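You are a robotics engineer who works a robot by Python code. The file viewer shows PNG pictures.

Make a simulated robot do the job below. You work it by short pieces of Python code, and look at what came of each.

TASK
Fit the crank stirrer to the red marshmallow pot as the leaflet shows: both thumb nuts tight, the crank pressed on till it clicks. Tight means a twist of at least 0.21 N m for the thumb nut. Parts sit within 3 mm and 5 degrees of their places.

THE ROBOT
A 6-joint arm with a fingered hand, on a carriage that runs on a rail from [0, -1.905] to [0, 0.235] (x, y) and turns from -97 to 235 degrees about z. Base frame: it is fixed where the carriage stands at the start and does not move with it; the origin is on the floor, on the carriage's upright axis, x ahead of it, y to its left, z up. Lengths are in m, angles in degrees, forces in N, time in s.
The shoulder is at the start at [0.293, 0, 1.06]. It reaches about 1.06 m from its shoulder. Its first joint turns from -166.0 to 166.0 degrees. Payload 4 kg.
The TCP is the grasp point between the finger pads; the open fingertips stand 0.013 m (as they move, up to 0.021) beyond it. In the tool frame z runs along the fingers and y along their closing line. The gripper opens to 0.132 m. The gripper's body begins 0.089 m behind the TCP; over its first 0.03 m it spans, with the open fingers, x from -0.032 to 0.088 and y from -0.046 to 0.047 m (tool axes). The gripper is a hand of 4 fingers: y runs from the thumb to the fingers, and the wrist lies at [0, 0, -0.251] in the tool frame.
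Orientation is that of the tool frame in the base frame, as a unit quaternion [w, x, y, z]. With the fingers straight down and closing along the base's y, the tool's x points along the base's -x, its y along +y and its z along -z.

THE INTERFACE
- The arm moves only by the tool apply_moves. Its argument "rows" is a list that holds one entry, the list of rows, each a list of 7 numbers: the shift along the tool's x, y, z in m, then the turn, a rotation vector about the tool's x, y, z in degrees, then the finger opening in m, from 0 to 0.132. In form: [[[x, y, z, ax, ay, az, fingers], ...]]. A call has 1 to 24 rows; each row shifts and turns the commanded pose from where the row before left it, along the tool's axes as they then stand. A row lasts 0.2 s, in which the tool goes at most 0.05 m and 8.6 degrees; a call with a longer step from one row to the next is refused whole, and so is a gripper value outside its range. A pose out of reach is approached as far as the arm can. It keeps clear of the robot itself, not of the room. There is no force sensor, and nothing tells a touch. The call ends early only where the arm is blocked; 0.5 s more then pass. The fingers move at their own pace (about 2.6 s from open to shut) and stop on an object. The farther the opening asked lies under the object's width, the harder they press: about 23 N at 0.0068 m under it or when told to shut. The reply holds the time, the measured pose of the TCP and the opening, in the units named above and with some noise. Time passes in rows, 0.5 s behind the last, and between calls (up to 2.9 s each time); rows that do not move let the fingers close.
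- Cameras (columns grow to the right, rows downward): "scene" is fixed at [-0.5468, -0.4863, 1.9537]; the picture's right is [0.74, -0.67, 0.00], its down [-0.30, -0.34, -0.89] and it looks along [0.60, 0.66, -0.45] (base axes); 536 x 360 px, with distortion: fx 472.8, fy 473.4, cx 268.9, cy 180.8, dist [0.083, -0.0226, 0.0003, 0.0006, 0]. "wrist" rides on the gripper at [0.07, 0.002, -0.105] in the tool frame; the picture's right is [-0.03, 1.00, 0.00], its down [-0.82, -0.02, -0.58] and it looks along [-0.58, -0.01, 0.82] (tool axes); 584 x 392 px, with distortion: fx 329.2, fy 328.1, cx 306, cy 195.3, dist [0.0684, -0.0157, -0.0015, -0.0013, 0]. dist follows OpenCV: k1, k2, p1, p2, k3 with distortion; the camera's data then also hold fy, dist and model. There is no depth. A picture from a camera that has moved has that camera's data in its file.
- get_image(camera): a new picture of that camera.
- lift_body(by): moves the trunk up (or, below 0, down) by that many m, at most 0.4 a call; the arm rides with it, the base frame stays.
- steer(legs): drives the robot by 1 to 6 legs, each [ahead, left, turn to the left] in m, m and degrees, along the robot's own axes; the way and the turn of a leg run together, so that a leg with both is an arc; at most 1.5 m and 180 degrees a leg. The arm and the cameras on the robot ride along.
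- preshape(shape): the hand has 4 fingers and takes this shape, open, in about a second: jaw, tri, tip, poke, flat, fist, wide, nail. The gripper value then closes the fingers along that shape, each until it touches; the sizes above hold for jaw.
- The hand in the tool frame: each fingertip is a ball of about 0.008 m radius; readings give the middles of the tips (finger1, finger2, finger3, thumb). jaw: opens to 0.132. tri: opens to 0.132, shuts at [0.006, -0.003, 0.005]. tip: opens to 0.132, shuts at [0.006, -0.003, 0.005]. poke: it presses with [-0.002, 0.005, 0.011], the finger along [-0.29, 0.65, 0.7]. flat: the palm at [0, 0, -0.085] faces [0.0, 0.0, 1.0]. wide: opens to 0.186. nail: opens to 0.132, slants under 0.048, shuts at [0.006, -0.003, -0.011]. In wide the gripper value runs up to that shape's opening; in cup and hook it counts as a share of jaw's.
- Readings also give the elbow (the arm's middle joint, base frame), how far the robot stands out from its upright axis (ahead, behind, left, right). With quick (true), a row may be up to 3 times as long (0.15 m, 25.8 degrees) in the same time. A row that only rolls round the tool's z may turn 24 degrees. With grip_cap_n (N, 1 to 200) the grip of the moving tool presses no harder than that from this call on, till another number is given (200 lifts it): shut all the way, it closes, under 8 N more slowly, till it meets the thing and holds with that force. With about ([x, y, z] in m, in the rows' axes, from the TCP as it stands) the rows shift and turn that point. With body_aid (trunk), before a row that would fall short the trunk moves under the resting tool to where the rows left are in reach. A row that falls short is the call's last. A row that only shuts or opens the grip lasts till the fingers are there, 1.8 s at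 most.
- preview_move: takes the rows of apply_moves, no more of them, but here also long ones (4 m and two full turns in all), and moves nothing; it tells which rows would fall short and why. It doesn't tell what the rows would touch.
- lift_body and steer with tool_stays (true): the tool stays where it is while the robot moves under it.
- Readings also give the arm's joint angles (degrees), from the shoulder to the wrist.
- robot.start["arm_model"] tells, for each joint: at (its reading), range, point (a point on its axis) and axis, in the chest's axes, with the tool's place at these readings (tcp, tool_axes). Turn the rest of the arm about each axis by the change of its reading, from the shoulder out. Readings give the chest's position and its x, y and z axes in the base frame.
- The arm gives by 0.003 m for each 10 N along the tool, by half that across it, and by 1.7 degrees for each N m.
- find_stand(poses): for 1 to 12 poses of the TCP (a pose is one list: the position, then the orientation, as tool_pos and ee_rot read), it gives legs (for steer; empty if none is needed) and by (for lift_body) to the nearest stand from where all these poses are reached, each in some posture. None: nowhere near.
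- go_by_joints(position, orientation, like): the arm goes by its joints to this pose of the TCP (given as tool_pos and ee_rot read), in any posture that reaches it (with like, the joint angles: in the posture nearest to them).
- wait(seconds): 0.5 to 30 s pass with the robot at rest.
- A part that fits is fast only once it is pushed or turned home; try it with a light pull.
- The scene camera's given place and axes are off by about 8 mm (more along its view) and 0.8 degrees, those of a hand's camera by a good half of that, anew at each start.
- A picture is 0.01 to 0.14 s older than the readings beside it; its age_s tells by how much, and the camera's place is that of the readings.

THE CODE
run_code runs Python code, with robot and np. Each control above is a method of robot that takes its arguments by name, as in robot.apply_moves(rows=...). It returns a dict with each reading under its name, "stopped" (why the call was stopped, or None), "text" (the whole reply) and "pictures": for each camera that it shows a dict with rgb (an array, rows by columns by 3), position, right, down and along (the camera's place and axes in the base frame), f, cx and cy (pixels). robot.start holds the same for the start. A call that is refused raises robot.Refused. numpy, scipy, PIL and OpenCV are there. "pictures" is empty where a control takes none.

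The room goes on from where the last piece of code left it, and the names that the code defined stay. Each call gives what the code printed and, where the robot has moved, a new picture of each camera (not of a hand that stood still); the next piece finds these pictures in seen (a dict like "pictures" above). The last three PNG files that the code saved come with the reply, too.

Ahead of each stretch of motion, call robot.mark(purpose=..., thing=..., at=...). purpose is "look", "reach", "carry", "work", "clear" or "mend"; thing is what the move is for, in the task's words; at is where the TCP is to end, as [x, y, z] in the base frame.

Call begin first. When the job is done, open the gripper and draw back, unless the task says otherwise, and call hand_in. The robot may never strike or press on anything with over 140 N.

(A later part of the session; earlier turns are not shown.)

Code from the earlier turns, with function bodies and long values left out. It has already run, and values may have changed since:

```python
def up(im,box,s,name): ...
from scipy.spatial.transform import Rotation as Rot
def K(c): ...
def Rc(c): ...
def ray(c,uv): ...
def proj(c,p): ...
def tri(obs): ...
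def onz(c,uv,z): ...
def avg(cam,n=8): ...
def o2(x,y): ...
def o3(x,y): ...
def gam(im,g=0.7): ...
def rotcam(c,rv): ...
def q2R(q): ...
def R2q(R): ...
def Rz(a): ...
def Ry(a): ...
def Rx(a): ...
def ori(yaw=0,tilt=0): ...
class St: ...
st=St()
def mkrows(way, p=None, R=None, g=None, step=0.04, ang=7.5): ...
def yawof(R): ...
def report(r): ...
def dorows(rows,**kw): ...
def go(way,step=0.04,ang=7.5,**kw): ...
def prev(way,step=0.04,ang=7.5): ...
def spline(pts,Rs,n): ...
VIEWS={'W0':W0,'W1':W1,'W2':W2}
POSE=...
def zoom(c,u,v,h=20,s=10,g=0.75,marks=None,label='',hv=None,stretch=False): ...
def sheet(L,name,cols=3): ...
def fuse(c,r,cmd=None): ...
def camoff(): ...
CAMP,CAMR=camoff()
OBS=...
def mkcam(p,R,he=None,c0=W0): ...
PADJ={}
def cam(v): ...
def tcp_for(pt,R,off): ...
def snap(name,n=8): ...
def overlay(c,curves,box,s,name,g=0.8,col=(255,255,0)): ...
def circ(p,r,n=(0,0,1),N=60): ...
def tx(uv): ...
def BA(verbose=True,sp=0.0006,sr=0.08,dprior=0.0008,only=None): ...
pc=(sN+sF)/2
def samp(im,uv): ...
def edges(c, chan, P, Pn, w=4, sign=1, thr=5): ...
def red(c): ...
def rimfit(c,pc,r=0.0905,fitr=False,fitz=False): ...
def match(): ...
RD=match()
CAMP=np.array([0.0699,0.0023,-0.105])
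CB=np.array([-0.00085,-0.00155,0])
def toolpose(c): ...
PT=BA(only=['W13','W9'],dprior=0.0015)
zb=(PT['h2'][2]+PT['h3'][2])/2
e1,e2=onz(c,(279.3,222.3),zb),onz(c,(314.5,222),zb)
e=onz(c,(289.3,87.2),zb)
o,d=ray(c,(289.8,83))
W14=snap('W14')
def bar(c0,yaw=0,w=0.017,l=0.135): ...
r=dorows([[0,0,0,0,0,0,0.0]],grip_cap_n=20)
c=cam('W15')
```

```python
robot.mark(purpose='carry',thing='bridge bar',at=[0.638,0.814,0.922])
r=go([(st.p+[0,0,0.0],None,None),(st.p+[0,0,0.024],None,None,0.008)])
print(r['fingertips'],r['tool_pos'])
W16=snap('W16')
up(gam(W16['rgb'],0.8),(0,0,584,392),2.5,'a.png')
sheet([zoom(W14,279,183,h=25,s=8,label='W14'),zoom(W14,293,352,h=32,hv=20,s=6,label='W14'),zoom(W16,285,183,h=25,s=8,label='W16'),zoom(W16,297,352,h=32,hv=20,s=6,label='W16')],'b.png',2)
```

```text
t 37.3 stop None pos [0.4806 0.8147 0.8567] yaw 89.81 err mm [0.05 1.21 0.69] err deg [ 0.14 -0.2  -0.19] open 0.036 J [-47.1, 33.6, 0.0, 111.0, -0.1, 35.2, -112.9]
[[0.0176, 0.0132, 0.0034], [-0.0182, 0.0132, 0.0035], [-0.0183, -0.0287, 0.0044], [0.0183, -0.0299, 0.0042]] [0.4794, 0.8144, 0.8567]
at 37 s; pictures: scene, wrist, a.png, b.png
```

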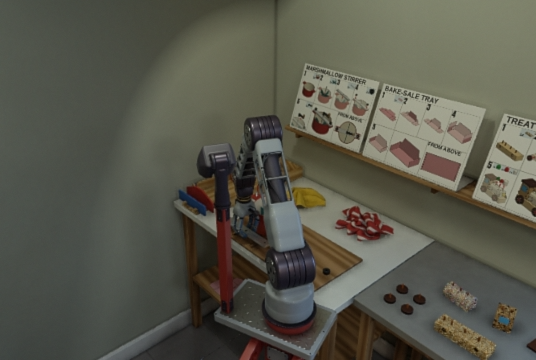

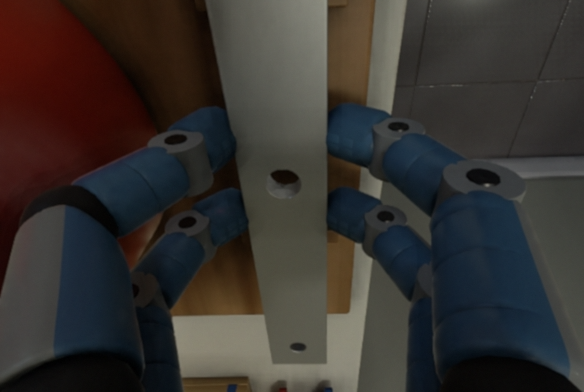

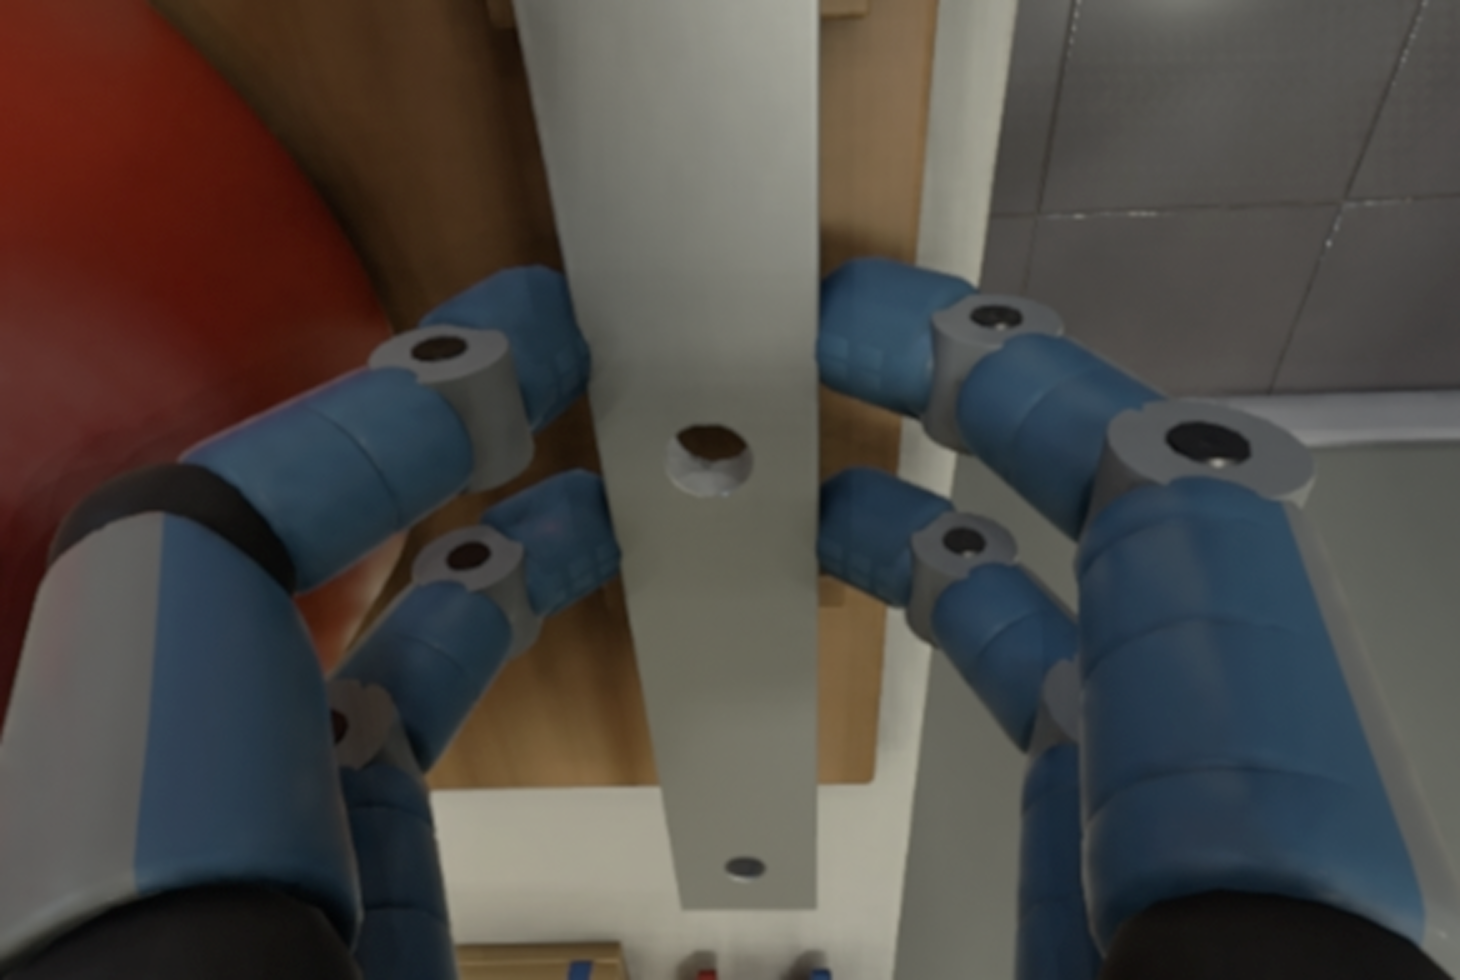

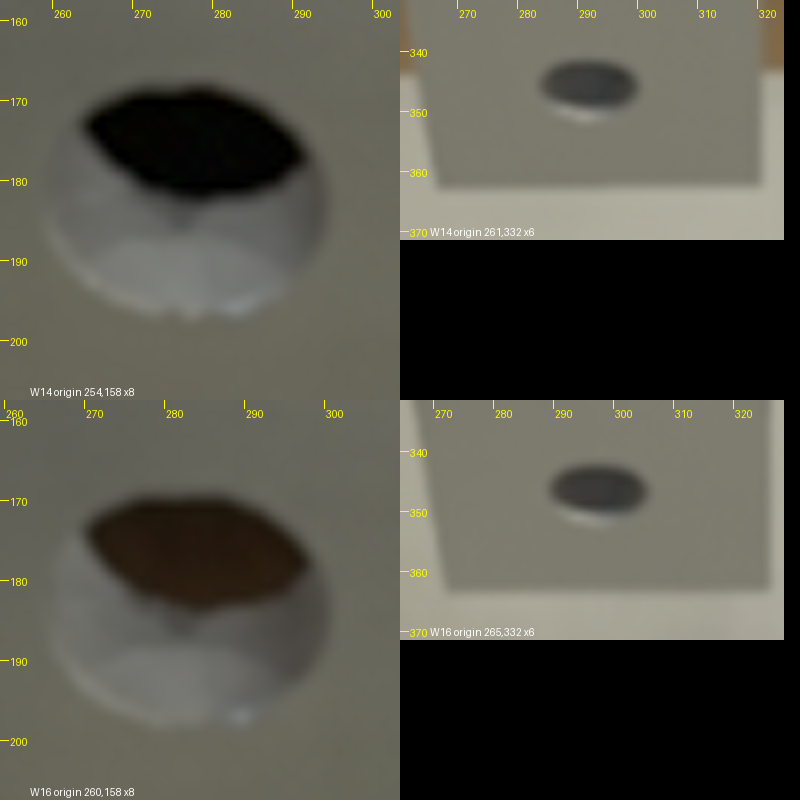

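```python
OBS['h2']['W14']=(276.8,182.6);OBS['h3']['W14']=(292.0,346.0);OBS['bcor']['W14']=(266.6,362.7)
PT=BA(only=['W14'],dprior=0.0015)
ct=mkcam(np.zeros(3),np.eye(3))
p,R=PADJ['W14'];print('on the table, in tool',R.T@(PT['h2']-p),R.T@(PT['h3']-p))
def onplane(c,uv,z): o,d=ray(c,uv);return o+d*(z-o[2])/d[2]
zt_=(R.T@(PT['h2']-p))[2]
for nm,a,b in [('W14',(276.8,182.6),(292,346)),('W16',(283.1,183.8),(297.5,346.8))]:
    for dz in (0,-0.0005):
        A,B=onplane(ct,a,zt_+dz),onplane(ct,b,zt_+dz);print(nm,dz,A,B,np.linalg.norm(A-B),np.degrees(np.arctan2((B-A)[1],-(B-A)[0])))
c=cam('W9');zt=PT['studNtop'][2]
sN=onz(c,(116.3,60.5),zt);sF=onz(c,(484.8,54.2),zt);print(sN,sF,np.degrees(np.arctan2(sN[0]-sF[0],sF[1]-sN[1])),PT['studNbase'],PT['studFbase'])
print(onz(c,(129.5,53.3),.9118),onz(c,(471.8,46.8),.9118))
```

```text
cost 20.10038479720032 HE p [ 0.0709  0.0039 -0.1061] +- [0.6628 0.4324 2.0762] dr [ 0.4861 -0.3611  0.0795] +- [0.0993 0.0907 0.0761] disc [ 0.0277  0.0688 -0.0163]
h2 [0.4905 0.814  0.8309] {'W3': [0.0, -0.0], 'W1': [-0.1, -0.0], 'W13': [-0.3, -0.0], 'W14': [0.1, 0.0]}
h3 [0.4905 0.9294 0.8309] {'W3': [0.1, -0.0], 'W1': [-0.4, -0.2], 'W13': [0.0, 0.1], 'W14': [-0.1, 0.0]}
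bcor [0.5074 0.9492 0.83  ] {'W13': [0.1, 0.2], 'W3': [-0.1, -0.0], 'W14': [-0.1, -0.0]}
W14 [-0.31  0.05 -0.09] [-0.    0.   -0.02] vs cmd [-0.07  1.2  -0.45]
on the table, in tool [ 0.0007 -0.01    0.0006] [-0.1147 -0.0098  0.0009]
W14 0 [ 0.0007 -0.0101  0.0006] [-0.1141 -0.0098  0.0006] 0.11487716472012688 0.14541364868561327
W14 -0.0005 [ 0.0011 -0.01    0.0001] [-0.1133 -0.0097  0.0001] 0.11433893850972002 0.14541364868561332
W16 0 [ 0.0001 -0.0077  0.0006] [-0.115  -0.0066  0.0006] 0.11516577097274781 0.5308185164933003
W16 -0.0005 [ 0.0005 -0.0076  0.0001] [-0.1142 -0.0065  0.0001] 0.11462619257498478 0.5308185164933005
[0.6453 0.6977 0.9312] [0.6455 0.9305 0.9312] -0.0522743612249195 [0.6452 0.6976 0.9119] [0.6448 0.9293 0.9131]
[0.6452 0.6976 0.9118] [0.6451 0.93   0.9118]
at 37 s; pictures: none, as the robot has not moved
```

```python
Rb=ori(89.6);hb=np.array([0.0003,-0.0077,0.0003])
tgt=tcp_for([0.6450,0.8143-0.001,0.976],Rb,hb);print(tgt)
p0=st.p.copy()
pts=[p0,[0.4795,0.8135,0.90],[0.481,0.8135,0.945],[0.50,0.8135,0.98],[0.56,0.8135,0.996],[0.615,0.8135,0.994],[tgt[0]-0.003,tgt[1],0.986],tgt]
Rs=[st.R]*3+[Rb]*5
way=[(p,R,None,0.03) for p,R in spline(pts,Rs,16)]
print(np.array([w[0] for w in way]))
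r=go(way)
print(r['fingertips'],r['tool_pos'])
W17=snap('W17')
c=cam('W17');x,n,e=rimfit(c,[0.645,0.8143,0.9113],fitz=False);print(x,n,e)
overlay(c,[circ(x[:3],0.0905),circ([0.6453,0.8158,0.958],0.004)],(0,0,584,392),2.5,'a.png')
```

```text
[0.6373 0.8137 0.9763]
[[0.4803 0.8135 0.8733]
 [0.4798 0.8135 0.8906]
 [0.4791 0.8135 0.9079]
 [0.4788 0.8135 0.9252]
 [0.4805 0.8135 0.9425]
 [0.4857 0.8135 0.9596]
 [0.4947 0.8135 0.9746]
 [0.5077 0.8135 0.9854]
 [0.5238 0.8135 0.9917]
 [0.5415 0.8135 0.9948]
 [0.5595 0.8135 0.996 ]
 [0.5766 0.8135 0.9965]
 [0.5934 0.8134 0.9961]
 [0.6111 0.8135 0.9945]
 [0.6292 0.8136 0.9903]
 [0.6373 0.8137 0.9763]]
t 41.0 stop None pos [0.6379 0.815  0.9761] yaw 89.76 err mm [ 0.62  1.34 -0.23] err deg [ 0.14 -0.1   0.16] open 0.036 J [-33.2, 32.3, 0.0, 90.5, 0.0, 57.1, -127.0]
[[0.0176, 0.0132, 0.0034], [-0.0182, 0.0132, 0.0035], [-0.0183, -0.0287, 0.0044], [0.0183, -0.0299, 0.0042]] [0.6369, 0.8157, 0.975]
[0.6455 0.8147 0.9113 0.0905] 73 0.0886507288066164
at 41 s; pictures: scene, wrist, a.png
```

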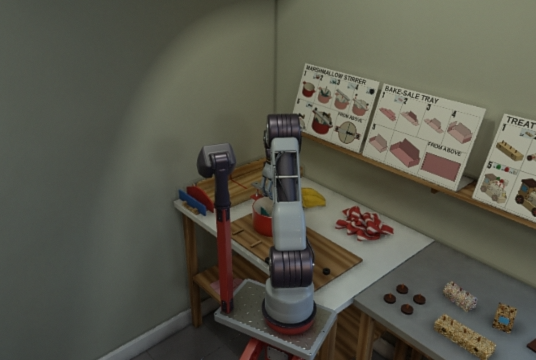

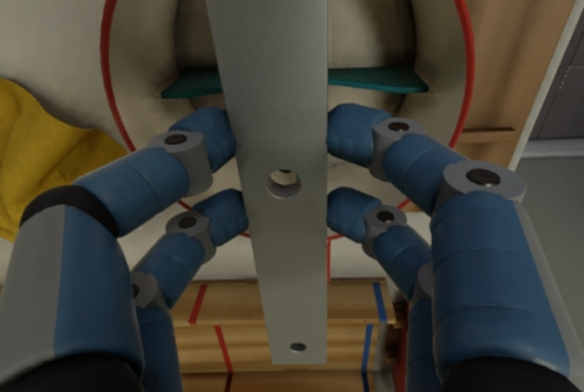

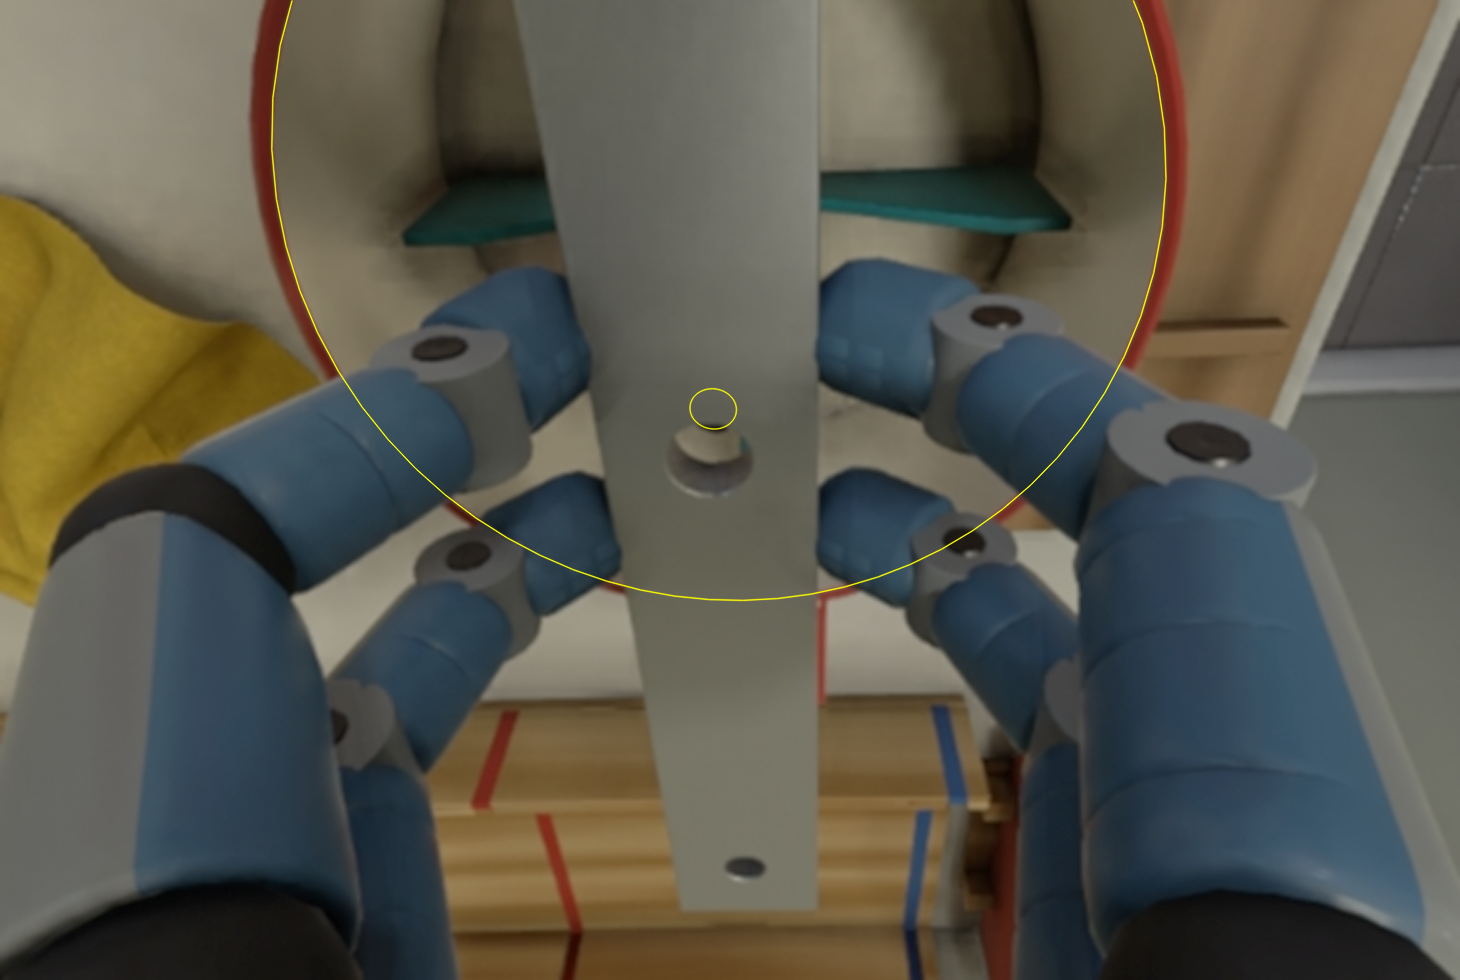

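```python
def bridge_rel(v,a=(283.1,183.8),b=(297.5,346.8),dz=0.0003):
    c=cam(v);p,R=PADJ.get(v,POSE[v]);ct=mkcam(np.zeros(3),np.eye(3))
    A,B=p+R@onplane(ct,a,dz),p+R@onplane(ct,b,dz)
    for kw in ({},{'fitz':True}):
        x,n,e=rimfit(c,[0.645,0.8143,0.9113],**kw)
        print(v,'rim',x,n,round(e,2),'h2-rim mm',np.round((A-x[:3])*1e3,2),'yaw',round(np.degrees(np.arctan2(A[0]-B[0],B[1]-A[1])),2))
    return A,B,x
A,B,x=bridge_rel('W17')
sheet([zoom(W17,283,183,h=25,s=8,label='W17'),zoom(W17,297,352,h=32,hv=20,s=6,label='W17'),zoom(W17,328,260,h=30,s=6,label='W17')],'b.png',3)
c=cam('W17');print(onz(c,(330.3,245),.9118),onz(c,(329.8,278),.9118))
c=cam('W9');print('lug',[onz(c,uv,.9118) for uv in [(447,11),(512,7),(430,82),(490,80.3),(88,15.5),(156,15.5),(114,87)]])
```

```text
W17 rim [0.6455 0.8147 0.9113 0.0905] 73 0.09 h2-rim mm [-0.66  0.38 63.76] yaw 0.41
W17 rim [0.6455 0.8147 0.9112 0.0905] 73 0.09 h2-rim mm [-0.66  0.4  63.88] yaw 0.41
[0.6219 0.9104 0.9118] [0.6217 0.9456 0.9118]
lug [array([0.6235, 0.9084, 0.9118]), array([0.623 , 0.9481, 0.9118]), array([0.6673, 0.9071, 0.9118]), array([0.6676, 0.9489, 0.9118]), array([0.6231, 0.6795, 0.9118]), array([0.6228, 0.7223, 0.9118]), array([0.6678, 0.6788, 0.9118])]
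at 41 s; pictures: b.png
```

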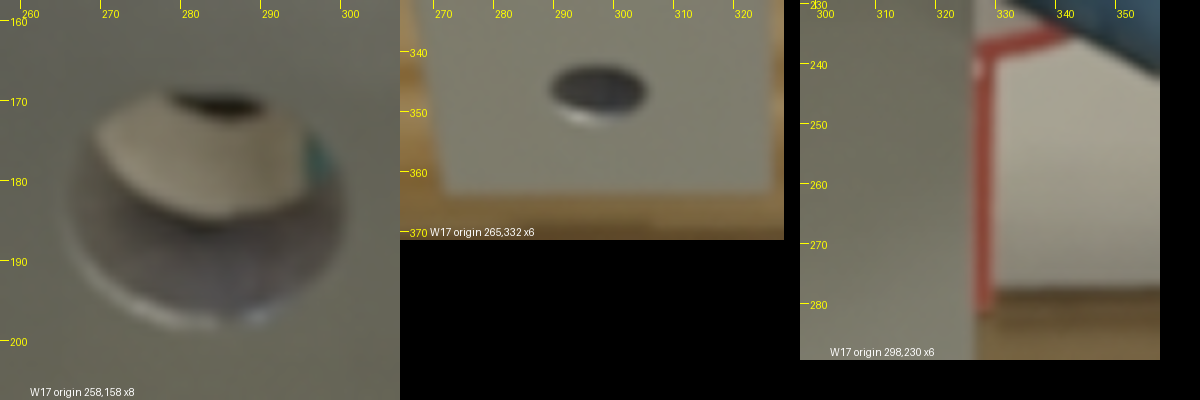

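```python
r=go([(st.p+[0.0007,-0.0003,-0.007],ori(89.25),None,0.004),([st.p[0]+0.0007,st.p[1]-0.0003,0.947],None,None,0.005)])
print(r['fingertips'],r['tool_pos'],r['ee_rot'])
W18=snap('W18')
A,B,x=bridge_rel('W18')
c=cam('W18')
overlay(c,[circ(x[:3],0.0905),circ([x[0],x[1]+0.116,0.931],0.004),[[x[0]-.0222,x[1]+0.09,0.9118],[x[0]-.0222,x[1]+0.135,0.9118]]],(0,0,584,392),2.5,'a.png')
sheet([zoom(W18,283,190,h=30,s=7,label='W18'),zoom(W18,297,352,h=32,hv=20,s=6,label='W18'),zoom(W18,328,295,h=35,s=6,label='W18')],'b.png',3)
```

```text
t 42.6 stop None pos [0.6385 0.8159 0.9523] yaw 89.30 err mm [0.48 2.52 5.29] err deg [ 0.3  -0.26  0.05] open 0.0364 J [-33.1, 33.9, 0.0, 91.6, 0.0, 54.1, -126.5]
[[0.0176, 0.0132, 0.0034], [-0.0182, 0.0132, 0.0035], [-0.0183, -0.0287, 0.0044], [0.0183, -0.0299, 0.0042]] [0.6381, 0.8158, 0.9526] [0.002, -0.703, 0.711, 0.001]
W18 rim [0.6454 0.8151 0.9113 0.0905] 81 0.4 h2-rim mm [ 0.48  0.33 40.92] yaw -0.15
W18 rim [0.6454 0.8144 0.9107 0.0905] 83 0.11 h2-rim mm [ 0.46  0.95 41.57] yaw -0.15
at 43 s; pictures: scene, wrist, a.png, b.png
```

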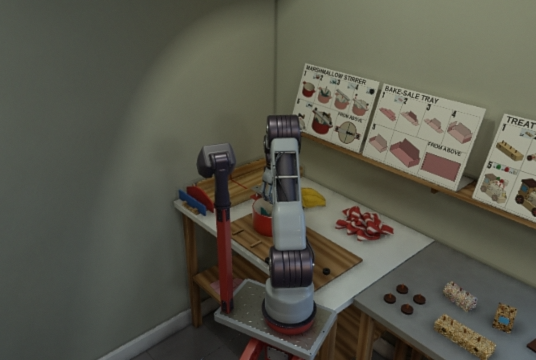

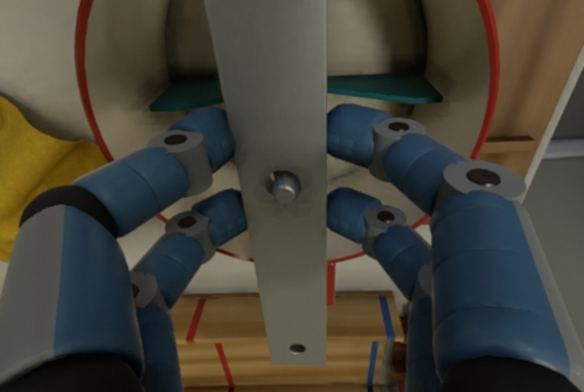

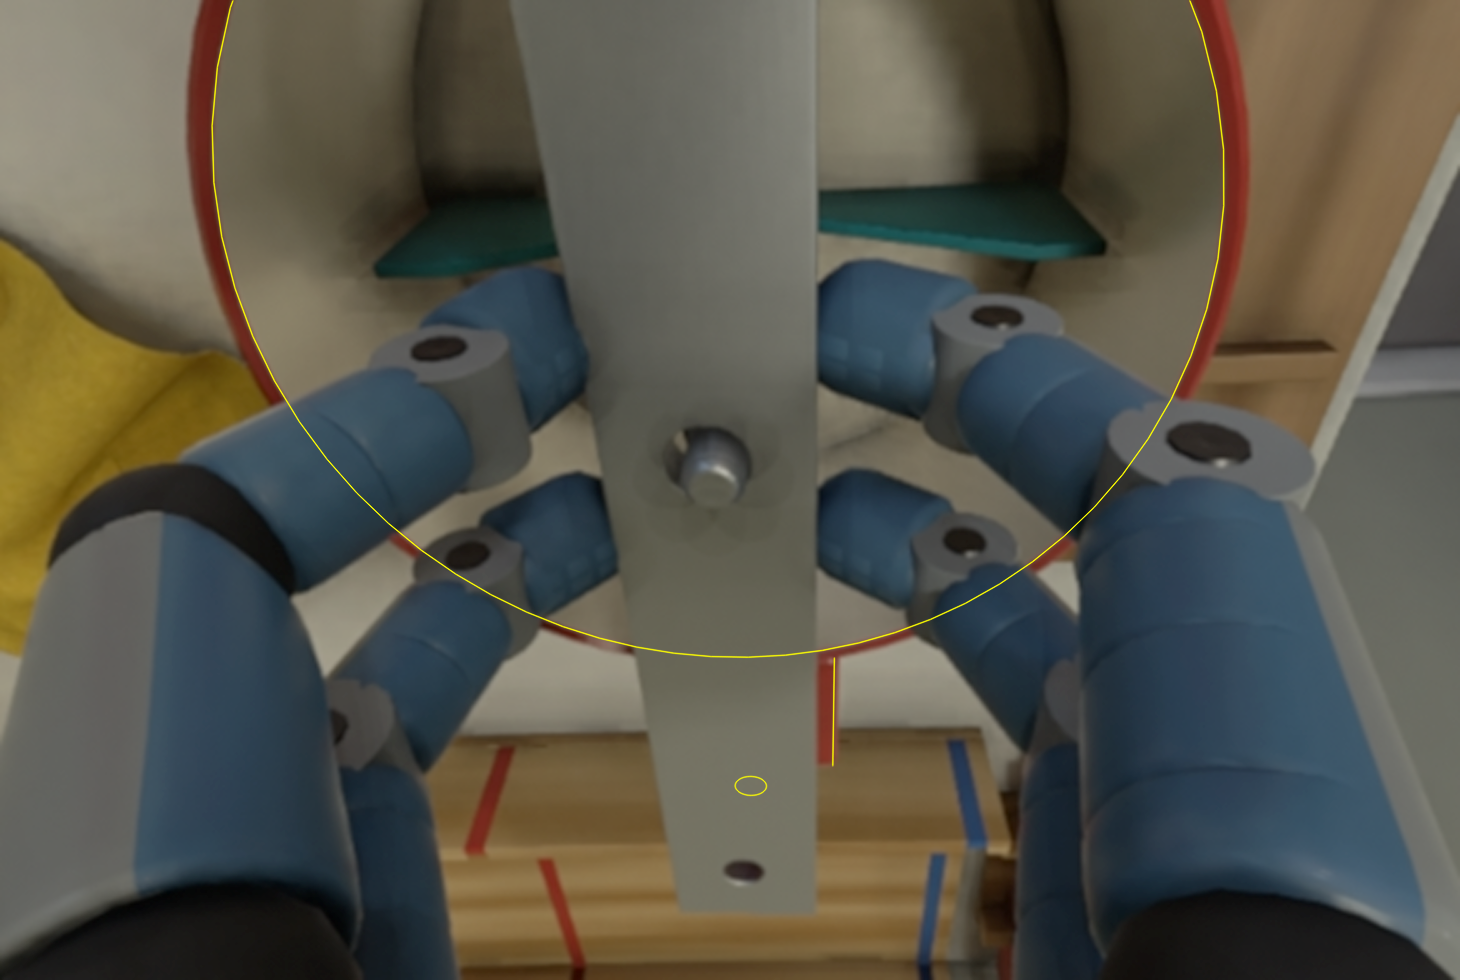

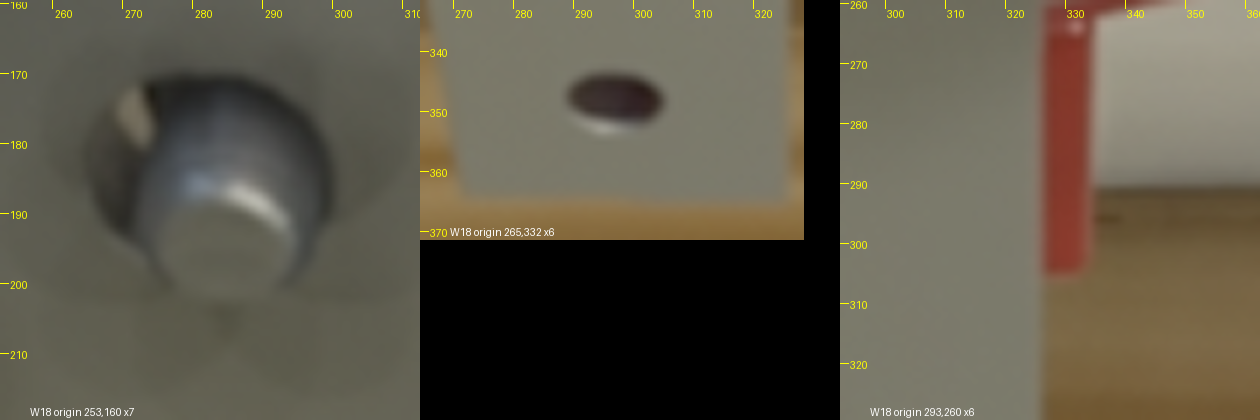

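```python
robot.mark(purpose='mend',thing='bridge bar',at=[0.637,0.8145,0.953])
p0=st.p.copy()
r=go([([p0[0],p0[1],0.953],None,None,0.006),([p0[0]-0.0011,p0[1]+0.0011,0.953],ori(89.4),None,0.004)])
print(r['fingertips'],r['tool_pos'],r['ee_rot'])
W19=snap('W19')
A,B,x=bridge_rel('W19')
sheet([zoom(W19,283,187,h=25,s=12,label='W19'),zoom(W19,297,352,h=32,hv=20,s=8,label='W19')],'b.png',3)
```

```text
t 43.4 stop None pos [0.6362 0.8173 0.952 ] yaw 89.40 err mm [-0.75  2.83 -1.02] err deg [ 0.14 -0.09 -0.  ] open 0.036 J [-33.2, 33.9, 0.0, 91.6, 0.0, 54.4, -126.4]
[[0.0176, 0.0132, 0.0034], [-0.0182, 0.0132, 0.0035], [-0.0183, -0.0287, 0.0044], [0.0183, -0.0299, 0.0042]] [0.6372, 0.8171, 0.9519] [0.001, -0.703, 0.711, 0.0]
W19 rim [0.6451 0.8159 0.9113 0.0905] 81 0.24 h2-rim mm [-0.63  0.85 40.34] yaw -0.09
W19 rim [0.6451 0.8155 0.9107 0.0905] 83 0.13 h2-rim mm [-0.67  1.27 40.95] yaw -0.09
at 43 s; pictures: scene, wrist, b.png
```

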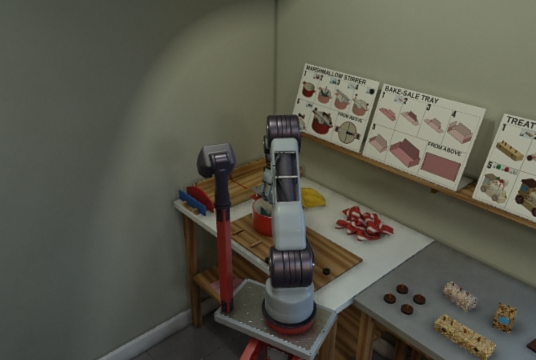

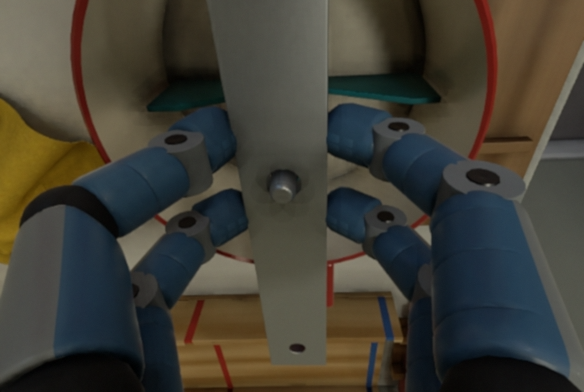

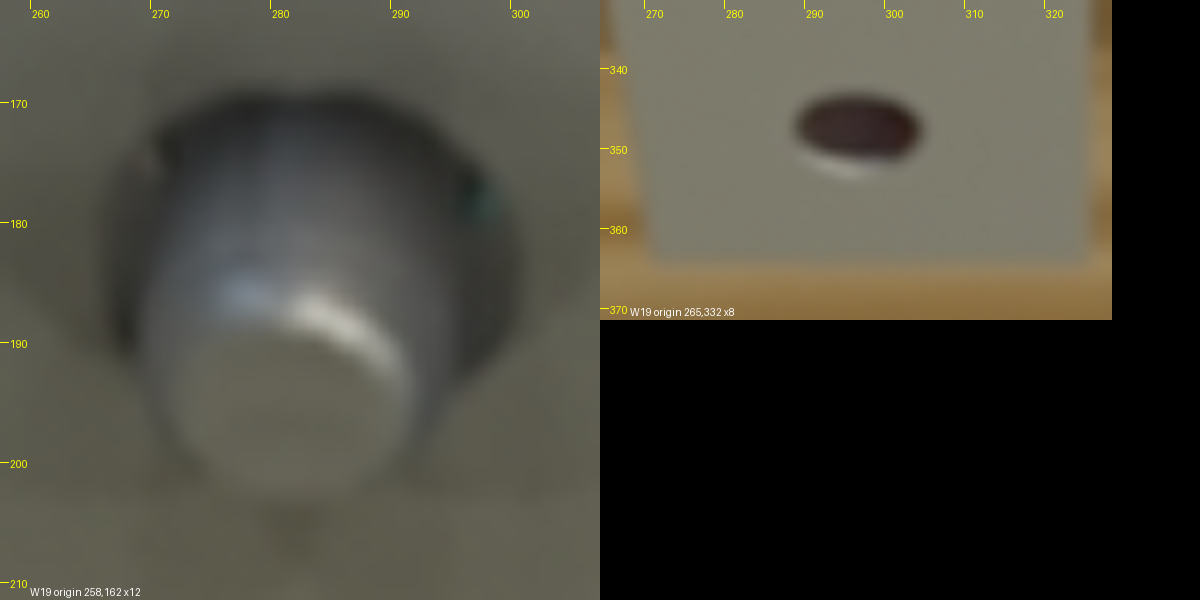

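```python
robot.mark(purpose='carry',thing='bridge bar',at=[0.638,0.814,0.922])
r=go([(st.p+[0,0.0002,-0.005],None,None,0.0025)])
print(r['fingertips'],r['tool_pos'],r['ee_rot'])
W20=snap('W20')
A,B,x=bridge_rel('W20',(283.2,184),(296.6,348.3),-0.0002)
sheet([zoom(W20,283,192,h=25,s=12,label='W20'),zoom(W20,297,352,h=32,hv=20,s=8,label='W20')],'b.png',3)
```

```text
t 44.3 stop None pos [0.6381 0.8174 0.9471] yaw 89.29 err mm [ 1.24  2.78 -0.88] err deg [ 0.17 -0.12 -0.11] open 0.036 J [-33.2, 34.3, 0.0, 91.8, 0.0, 53.8, -126.4]
[[0.0176, 0.0132, 0.0034], [-0.0182, 0.0132, 0.0035], [-0.0183, -0.0287, 0.0044], [0.0183, -0.0299, 0.0042]] [0.6377, 0.8166, 0.9467] [0.001, -0.703, 0.711, 0.0]
W20 rim [0.6458 0.8157 0.9113 0.0905] 84 0.71 h2-rim mm [-0.43  0.5  35.75] yaw -0.46
W20 rim [0.6459 0.8148 0.9103 0.0905] 83 0.12 h2-rim mm [-0.47  1.4  36.71] yaw -0.46
at 44 s; pictures: scene, wrist, b.png
```

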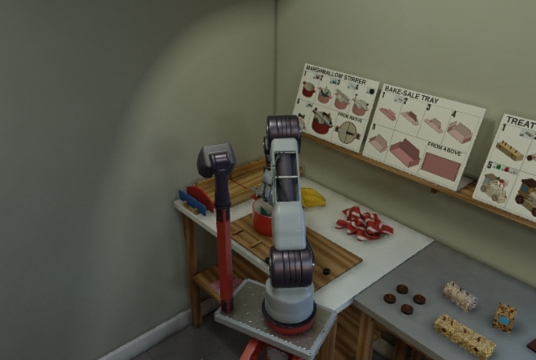

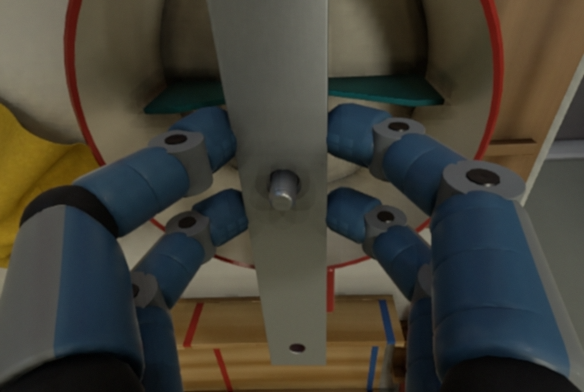

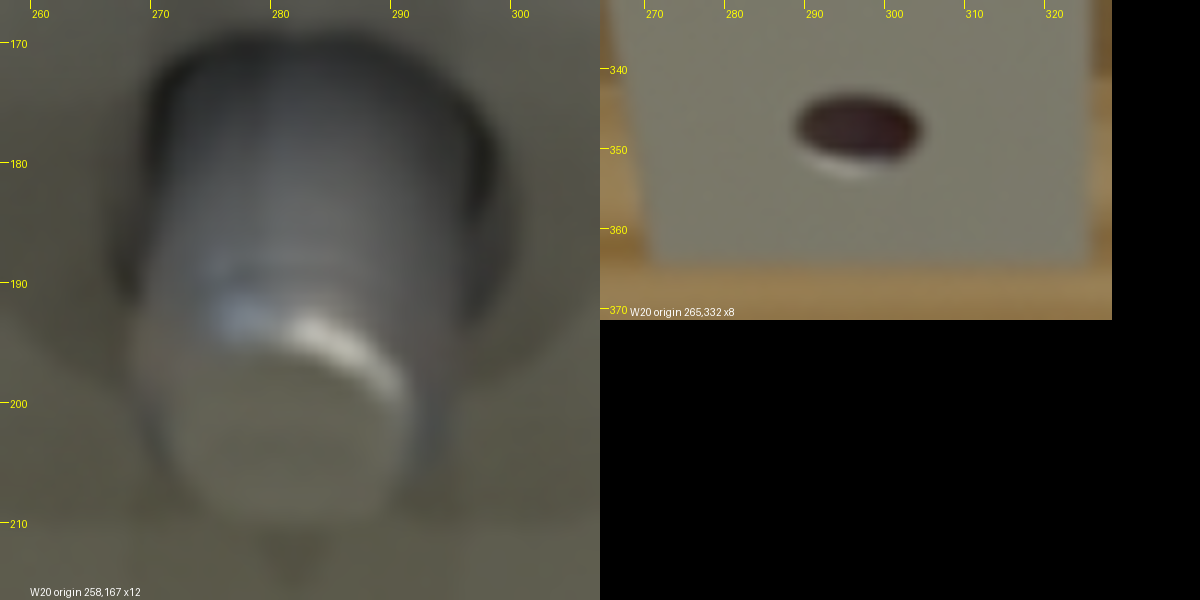

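```python
def lum(c): return c['rgb'].astype(float)@np.array([.299,.587,.114])
def line(a,b,n=20): return np.linspace(np.array(a,float),np.array(b,float),n)
def edgex(c,x0,y0,y1,z,dirx,sign,w=3,chan=None):
    P=line([x0,y0,z],[x0,y1,z]);E=edges(c,lum(c) if chan is None else chan,P,P+[dirx*0.001,0,0],w=w,sign=sign,thr=3)
    Q=np.array([onz(c,e[1],z) for e in E]);return Q
def farend(v,A,x):
    c=cam(v)
    Q=edgex(c,x[0]-0.0225,x[1]+0.098,x[1]+0.112,x[2],-1,1);print(v,'lug edge - rim c',np.round((Q[:,0].mean()-x[0])*1e3,2),np.round(Q[:,0].std()*1e3,2),len(Q))
    Q=edgex(c,A[0]-0.017,A[1]-0.055,A[1]-0.03,A[2],-1,-1);print(' bar near -x edge',Q[:,1].mean()-x[1],np.round((Q[:,0].mean()-x[0])*1e3,2),np.round(Q[:,0].std()*1e3,2),len(Q))
    Q=edgex(c,A[0]+0.017,A[1]-0.055,A[1]-0.03,A[2],1,-1);print(' bar near +x edge',Q[:,1].mean()-x[1],np.round((Q[:,0].mean()-x[0])*1e3,2),np.round(Q[:,0].std()*1e3,2),len(Q))
for v in ('W17','W18','W19','W20'):
    A,B,x=bridge_rel(v,*(((283.1,183.8),(297.5,346.8),0.0003) if v=='W17' else ((283.2,184),(296.6,348.3),-0.0002)));farend(v,A,x);print(' h3-rim',np.round((B-x[:3])*1e3,2))
for v in ('W9','W12','W10'):
    c=cam(v);x=rimfit(c,pc,fitz=True)[0]
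    for y0,y1 in ((0.10,0.125),(-0.125,-0.10)):
        Q=edgex(c,x[0]+0.0222,x[1]+y0,x[1]+y1,x[2],1,1)
        if len(Q): print(v,y0,'lug +x edge',np.round((Q[:,0].mean()-x[0])*1e3,2),np.round(Q[:,0].std()*1e3,2),len(Q))
```

```text
W17 rim [0.6455 0.8147 0.9113 0.0905] 73 0.09 h2-rim mm [-0.66  0.38 63.76] yaw 0.41
W17 rim [0.6455 0.8147 0.9112 0.0905] 73 0.09 h2-rim mm [-0.66  0.4  63.88] yaw 0.41
W17 lug edge - rim c -23.41 0.02 20
 bar near -x edge -0.04210188637541945 -17.02 0.12 20
 bar near +x edge -0.042102123293507376 16.26 0.14 20
 h3-rim [ -1.49 115.22  64.18]
W18 rim [0.6454 0.8151 0.9113 0.0905] 81 0.4 h2-rim mm [ 0.39  0.09 41.42] yaw -0.46
W18 rim [0.6454 0.8144 0.9107 0.0905] 83 0.11 h2-rim mm [ 0.37  0.71 42.07] yaw -0.46
W18 lug edge - rim c -23.22 0.06 20
 bar near -x edge -0.04178700931110535 -16.11 0.12 20
 bar near +x edge -0.041787154935935766 17.2 0.11 20
 h3-rim [  1.29 116.46  42.62]
W19 rim [0.6451 0.8159 0.9113 0.0905] 81 0.24 h2-rim mm [-0.72  0.62 40.84] yaw -0.41
W19 rim [0.6451 0.8155 0.9107 0.0905] 83 0.13 h2-rim mm [-0.76  1.03 41.45] yaw -0.41
W19 lug edge - rim c -23.37 0.03 20
 bar near -x edge -0.041468655372104535 -17.51 0.09 20
 bar near +x edge -0.041468517227931545 15.62 0.11 20
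 h3-rim [  0.06 116.78  41.67]
W20 rim [0.6458 0.8157 0.9113 0.0905] 84 0.71 h2-rim mm [-0.43  0.5  35.75] yaw -0.46
W20 rim [0.6459 0.8148 0.9103 0.0905] 83 0.12 h2-rim mm [-0.47  1.4  36.71] yaw -0.46
W20 lug edge - rim c -23.21 0.02 20
 bar near -x edge -0.04110432747118031 -17.27 0.09 20
 bar near +x edge -0.040446269917434385 15.87 0.08 19
 h3-rim [  0.46 117.14  36.97]
W9 0.1 lug +x edge 22.89 0.19 20
W9 -0.125 lug +x edge 22.91 0.24 20
W12 0.1 lug +x edge 22.79 0.03 17
W12 -0.125 lug +x edge 22.5 0.11 20
W10 0.1 lug +x edge 22.78 0.03 20
W10 -0.125 lug +x edge 22.53 0.11 20
at 44 s; pictures: none, as the robot has not moved
```

```python
r=go([(st.p+[0.0007,-0.0018,-0.003],ori(90.05),None,0.002)])
print(r['fingertips'],r['tool_pos'],r['ee_rot'])
W21=snap('W21')
A,B,x=bridge_rel('W21',(283.2,184),(296.6,348.3),-0.0002);farend('W21',A,x);print(' h3-rim',np.round((B-x[:3])*1e3,2))
sheet([zoom(W21,283,192,h=25,s=12,label='W21'),zoom(W21,297,352,h=32,hv=20,s=8,label='W21')],'b.png',3)
```

```text
t 45.1 stop None pos [0.6383 0.8154 0.9429] yaw 90.22 err mm [ 0.72  2.52 -2.08] err deg [ 0.17 -0.13  0.17] open 0.036 J [-33.1, 34.4, 0.0, 92.0, 0.1, 53.4, -127.6]
[[0.0176, 0.0132, 0.0034], [-0.0182, 0.0132, 0.0035], [-0.0183, -0.0287, 0.0044], [0.0183, -0.0299, 0.0042]] [0.6382, 0.8161, 0.9436] [-0.001, 0.71, -0.704, -0.001]
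W21 rim [0.6459 0.8159 0.9113 0.0905] 85 0.65 h2-rim mm [-0.16 -0.57 32.28] yaw 0.57
W21 rim [0.646  0.8151 0.9101 0.0905] 84 0.12 h2-rim mm [-0.23  0.19 33.47] yaw 0.57
W21 lug edge - rim c -23.67 0.02 20
 bar near -x edge -0.03506943912521021 -16.47 0.07 7
 bar near +x edge -0.04230655807541084 16.83 0.08 20
 h3-rim [ -1.38 115.94  33.81]
at 45 s; pictures: scene, wrist, b.png
```

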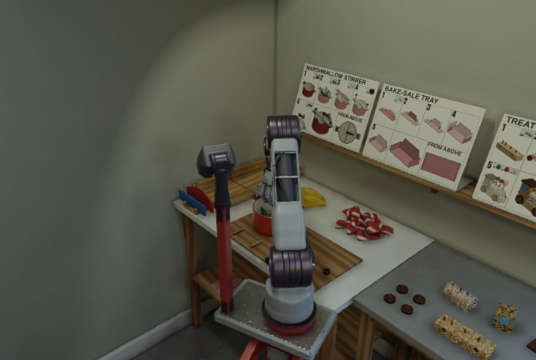

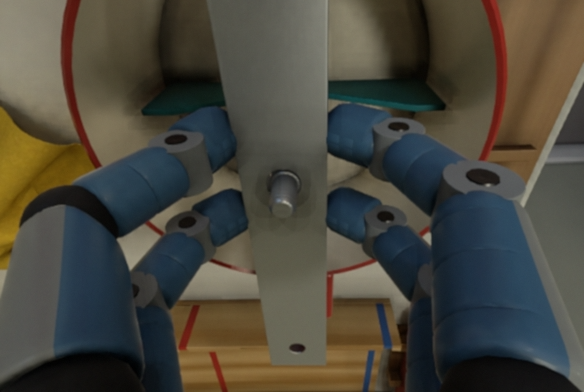

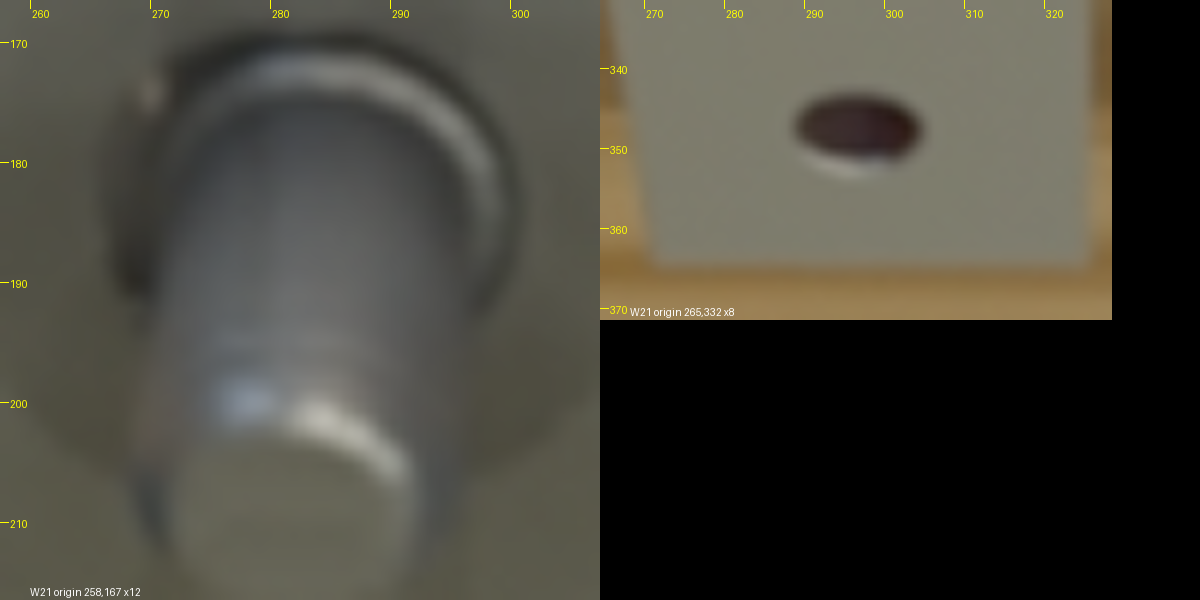

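```python
r=go([(st.p+[0.0001,0,-0.006],None,None,0.002)])
print(r['fingertips'],r['tool_pos'],r['ee_rot'])
W22=snap('W22')
A,B,x=bridge_rel('W22',(283.2,184),(296.6,348.3),-0.0002);farend('W22',A,x);print(' h3-rim',np.round((B-x[:3])*1e3,2))
sheet([zoom(W22,283,192,h=25,s=12,label='W22'),zoom(W22,297,352,h=32,hv=20,s=8,label='W22')],'b.png',3)
```

```text
t 46.3 stop None pos [0.6385 0.8154 0.9398] yaw 90.20 err mm [0.83 2.59 0.79] err deg [ 0.16 -0.01  0.15] open 0.0356 J [-33.1, 34.8, 0.0, 92.5, 0.1, 52.6, -127.5]
[[0.0176, 0.0132, 0.0034], [-0.0182, 0.0132, 0.0035], [-0.0183, -0.0287, 0.0044], [0.0182, -0.0289, 0.0034]] [0.6379, 0.815, 0.9385] [-0.001, 0.709, -0.706, -0.001]
W22 rim [0.6457 0.8148 0.9113 0.0905] 85 0.13 h2-rim mm [-0.08 -0.22 27.83] yaw 0.44
W22 rim [0.6457 0.8149 0.9113 0.0905] 85 0.12 h2-rim mm [-0.08 -0.28 27.87] yaw 0.44
W22 lug edge - rim c -23.13 0.19 20
 bar near -x edge -0.04343469217970508 -16.63 0.1 19
 bar near +x edge -0.042776844186183105 16.51 0.04 20
 h3-rim [ -0.96 115.47  28.2 ]
at 46 s; pictures: scene, wrist, b.png
```

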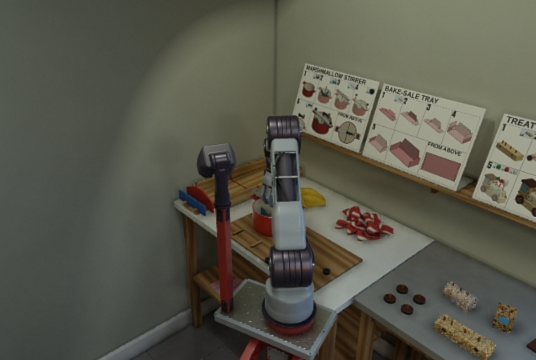

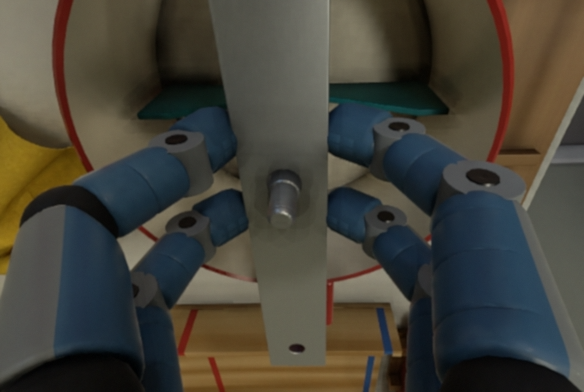

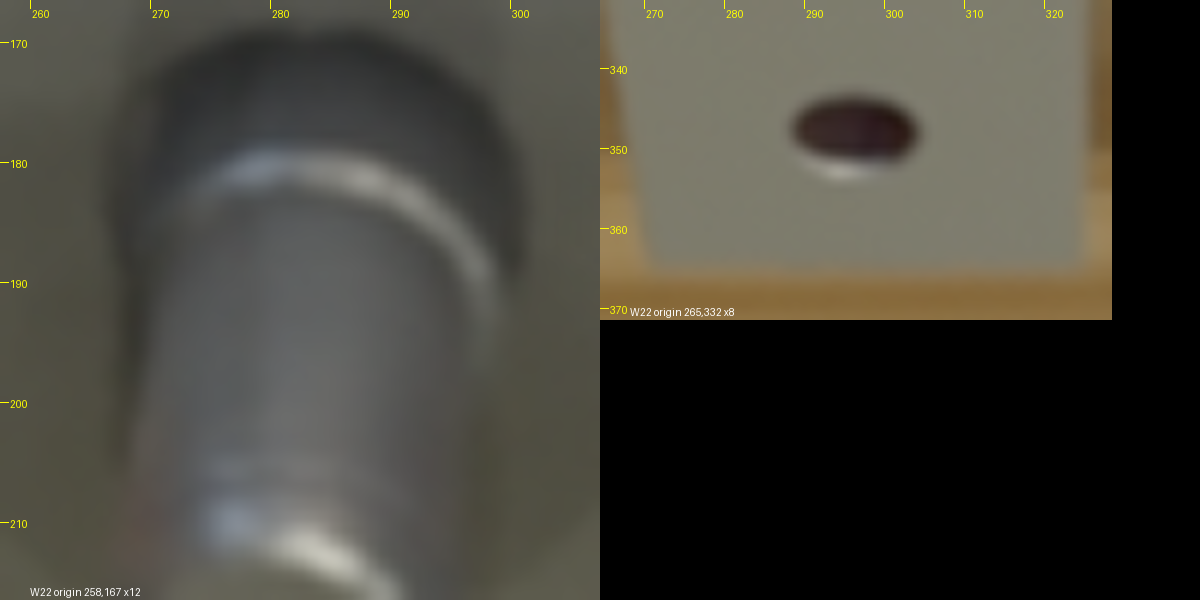

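```python
r=go([(st.p+[0.0,0,-0.018],ori(89.85),None,0.003)])
print(r['fingertips'],r['tool_pos'],r['ee_rot'])
W23=snap('W23')
A,B,x=bridge_rel('W23',(283.2,184),(296.3,348.3),-0.0002);farend('W23',A,x);print(' h3-rim',np.round((B-x[:3])*1e3,2))
up(gam(W23['rgb'],0.8),(0,0,584,392),2.5,'a.png')
sheet([zoom(W23,283,210,h=45,s=6,label='W23'),zoom(W23,305,352,h=40,hv=25,s=8,label='W23')],'b.png',3)
```

```text
t 47.7 stop None pos [0.6397 0.8152 0.922 ] yaw 90.30 err mm [2.04 2.38 0.99] err deg [ 0.15 -0.14  0.45] open 0.0358 J [-33.1, 36.0, 0.0, 93.1, 0.0, 50.7, -127.5]
[[0.0176, 0.0132, 0.0034], [-0.0175, 0.0147, 0.0045], [-0.0179, -0.0289, 0.0036], [0.0182, -0.0289, 0.0034]] [0.6382, 0.8135, 0.9213] [-0.002, 0.709, -0.706, 0.0]
W23 rim [0.6452 0.8129 0.9113 0.0905] 67 0.46 h2-rim mm [ 1.04  0.64 10.45] yaw 0.4
W23 rim [0.6463 0.8137 0.9104 0.0905] 95 0.11 h2-rim mm [-0.01 -0.16 11.39] yaw 0.4
W23 lug edge - rim c -22.7 0.32 20
 bar near -x edge -0.04266376691269569 -16.52 0.13 20
 bar near +x edge -0.042663868638154745 16.68 0.05 20
 h3-rim [ -0.82 115.58  11.7 ]
at 48 s; pictures: scene, wrist, a.png, b.png
```

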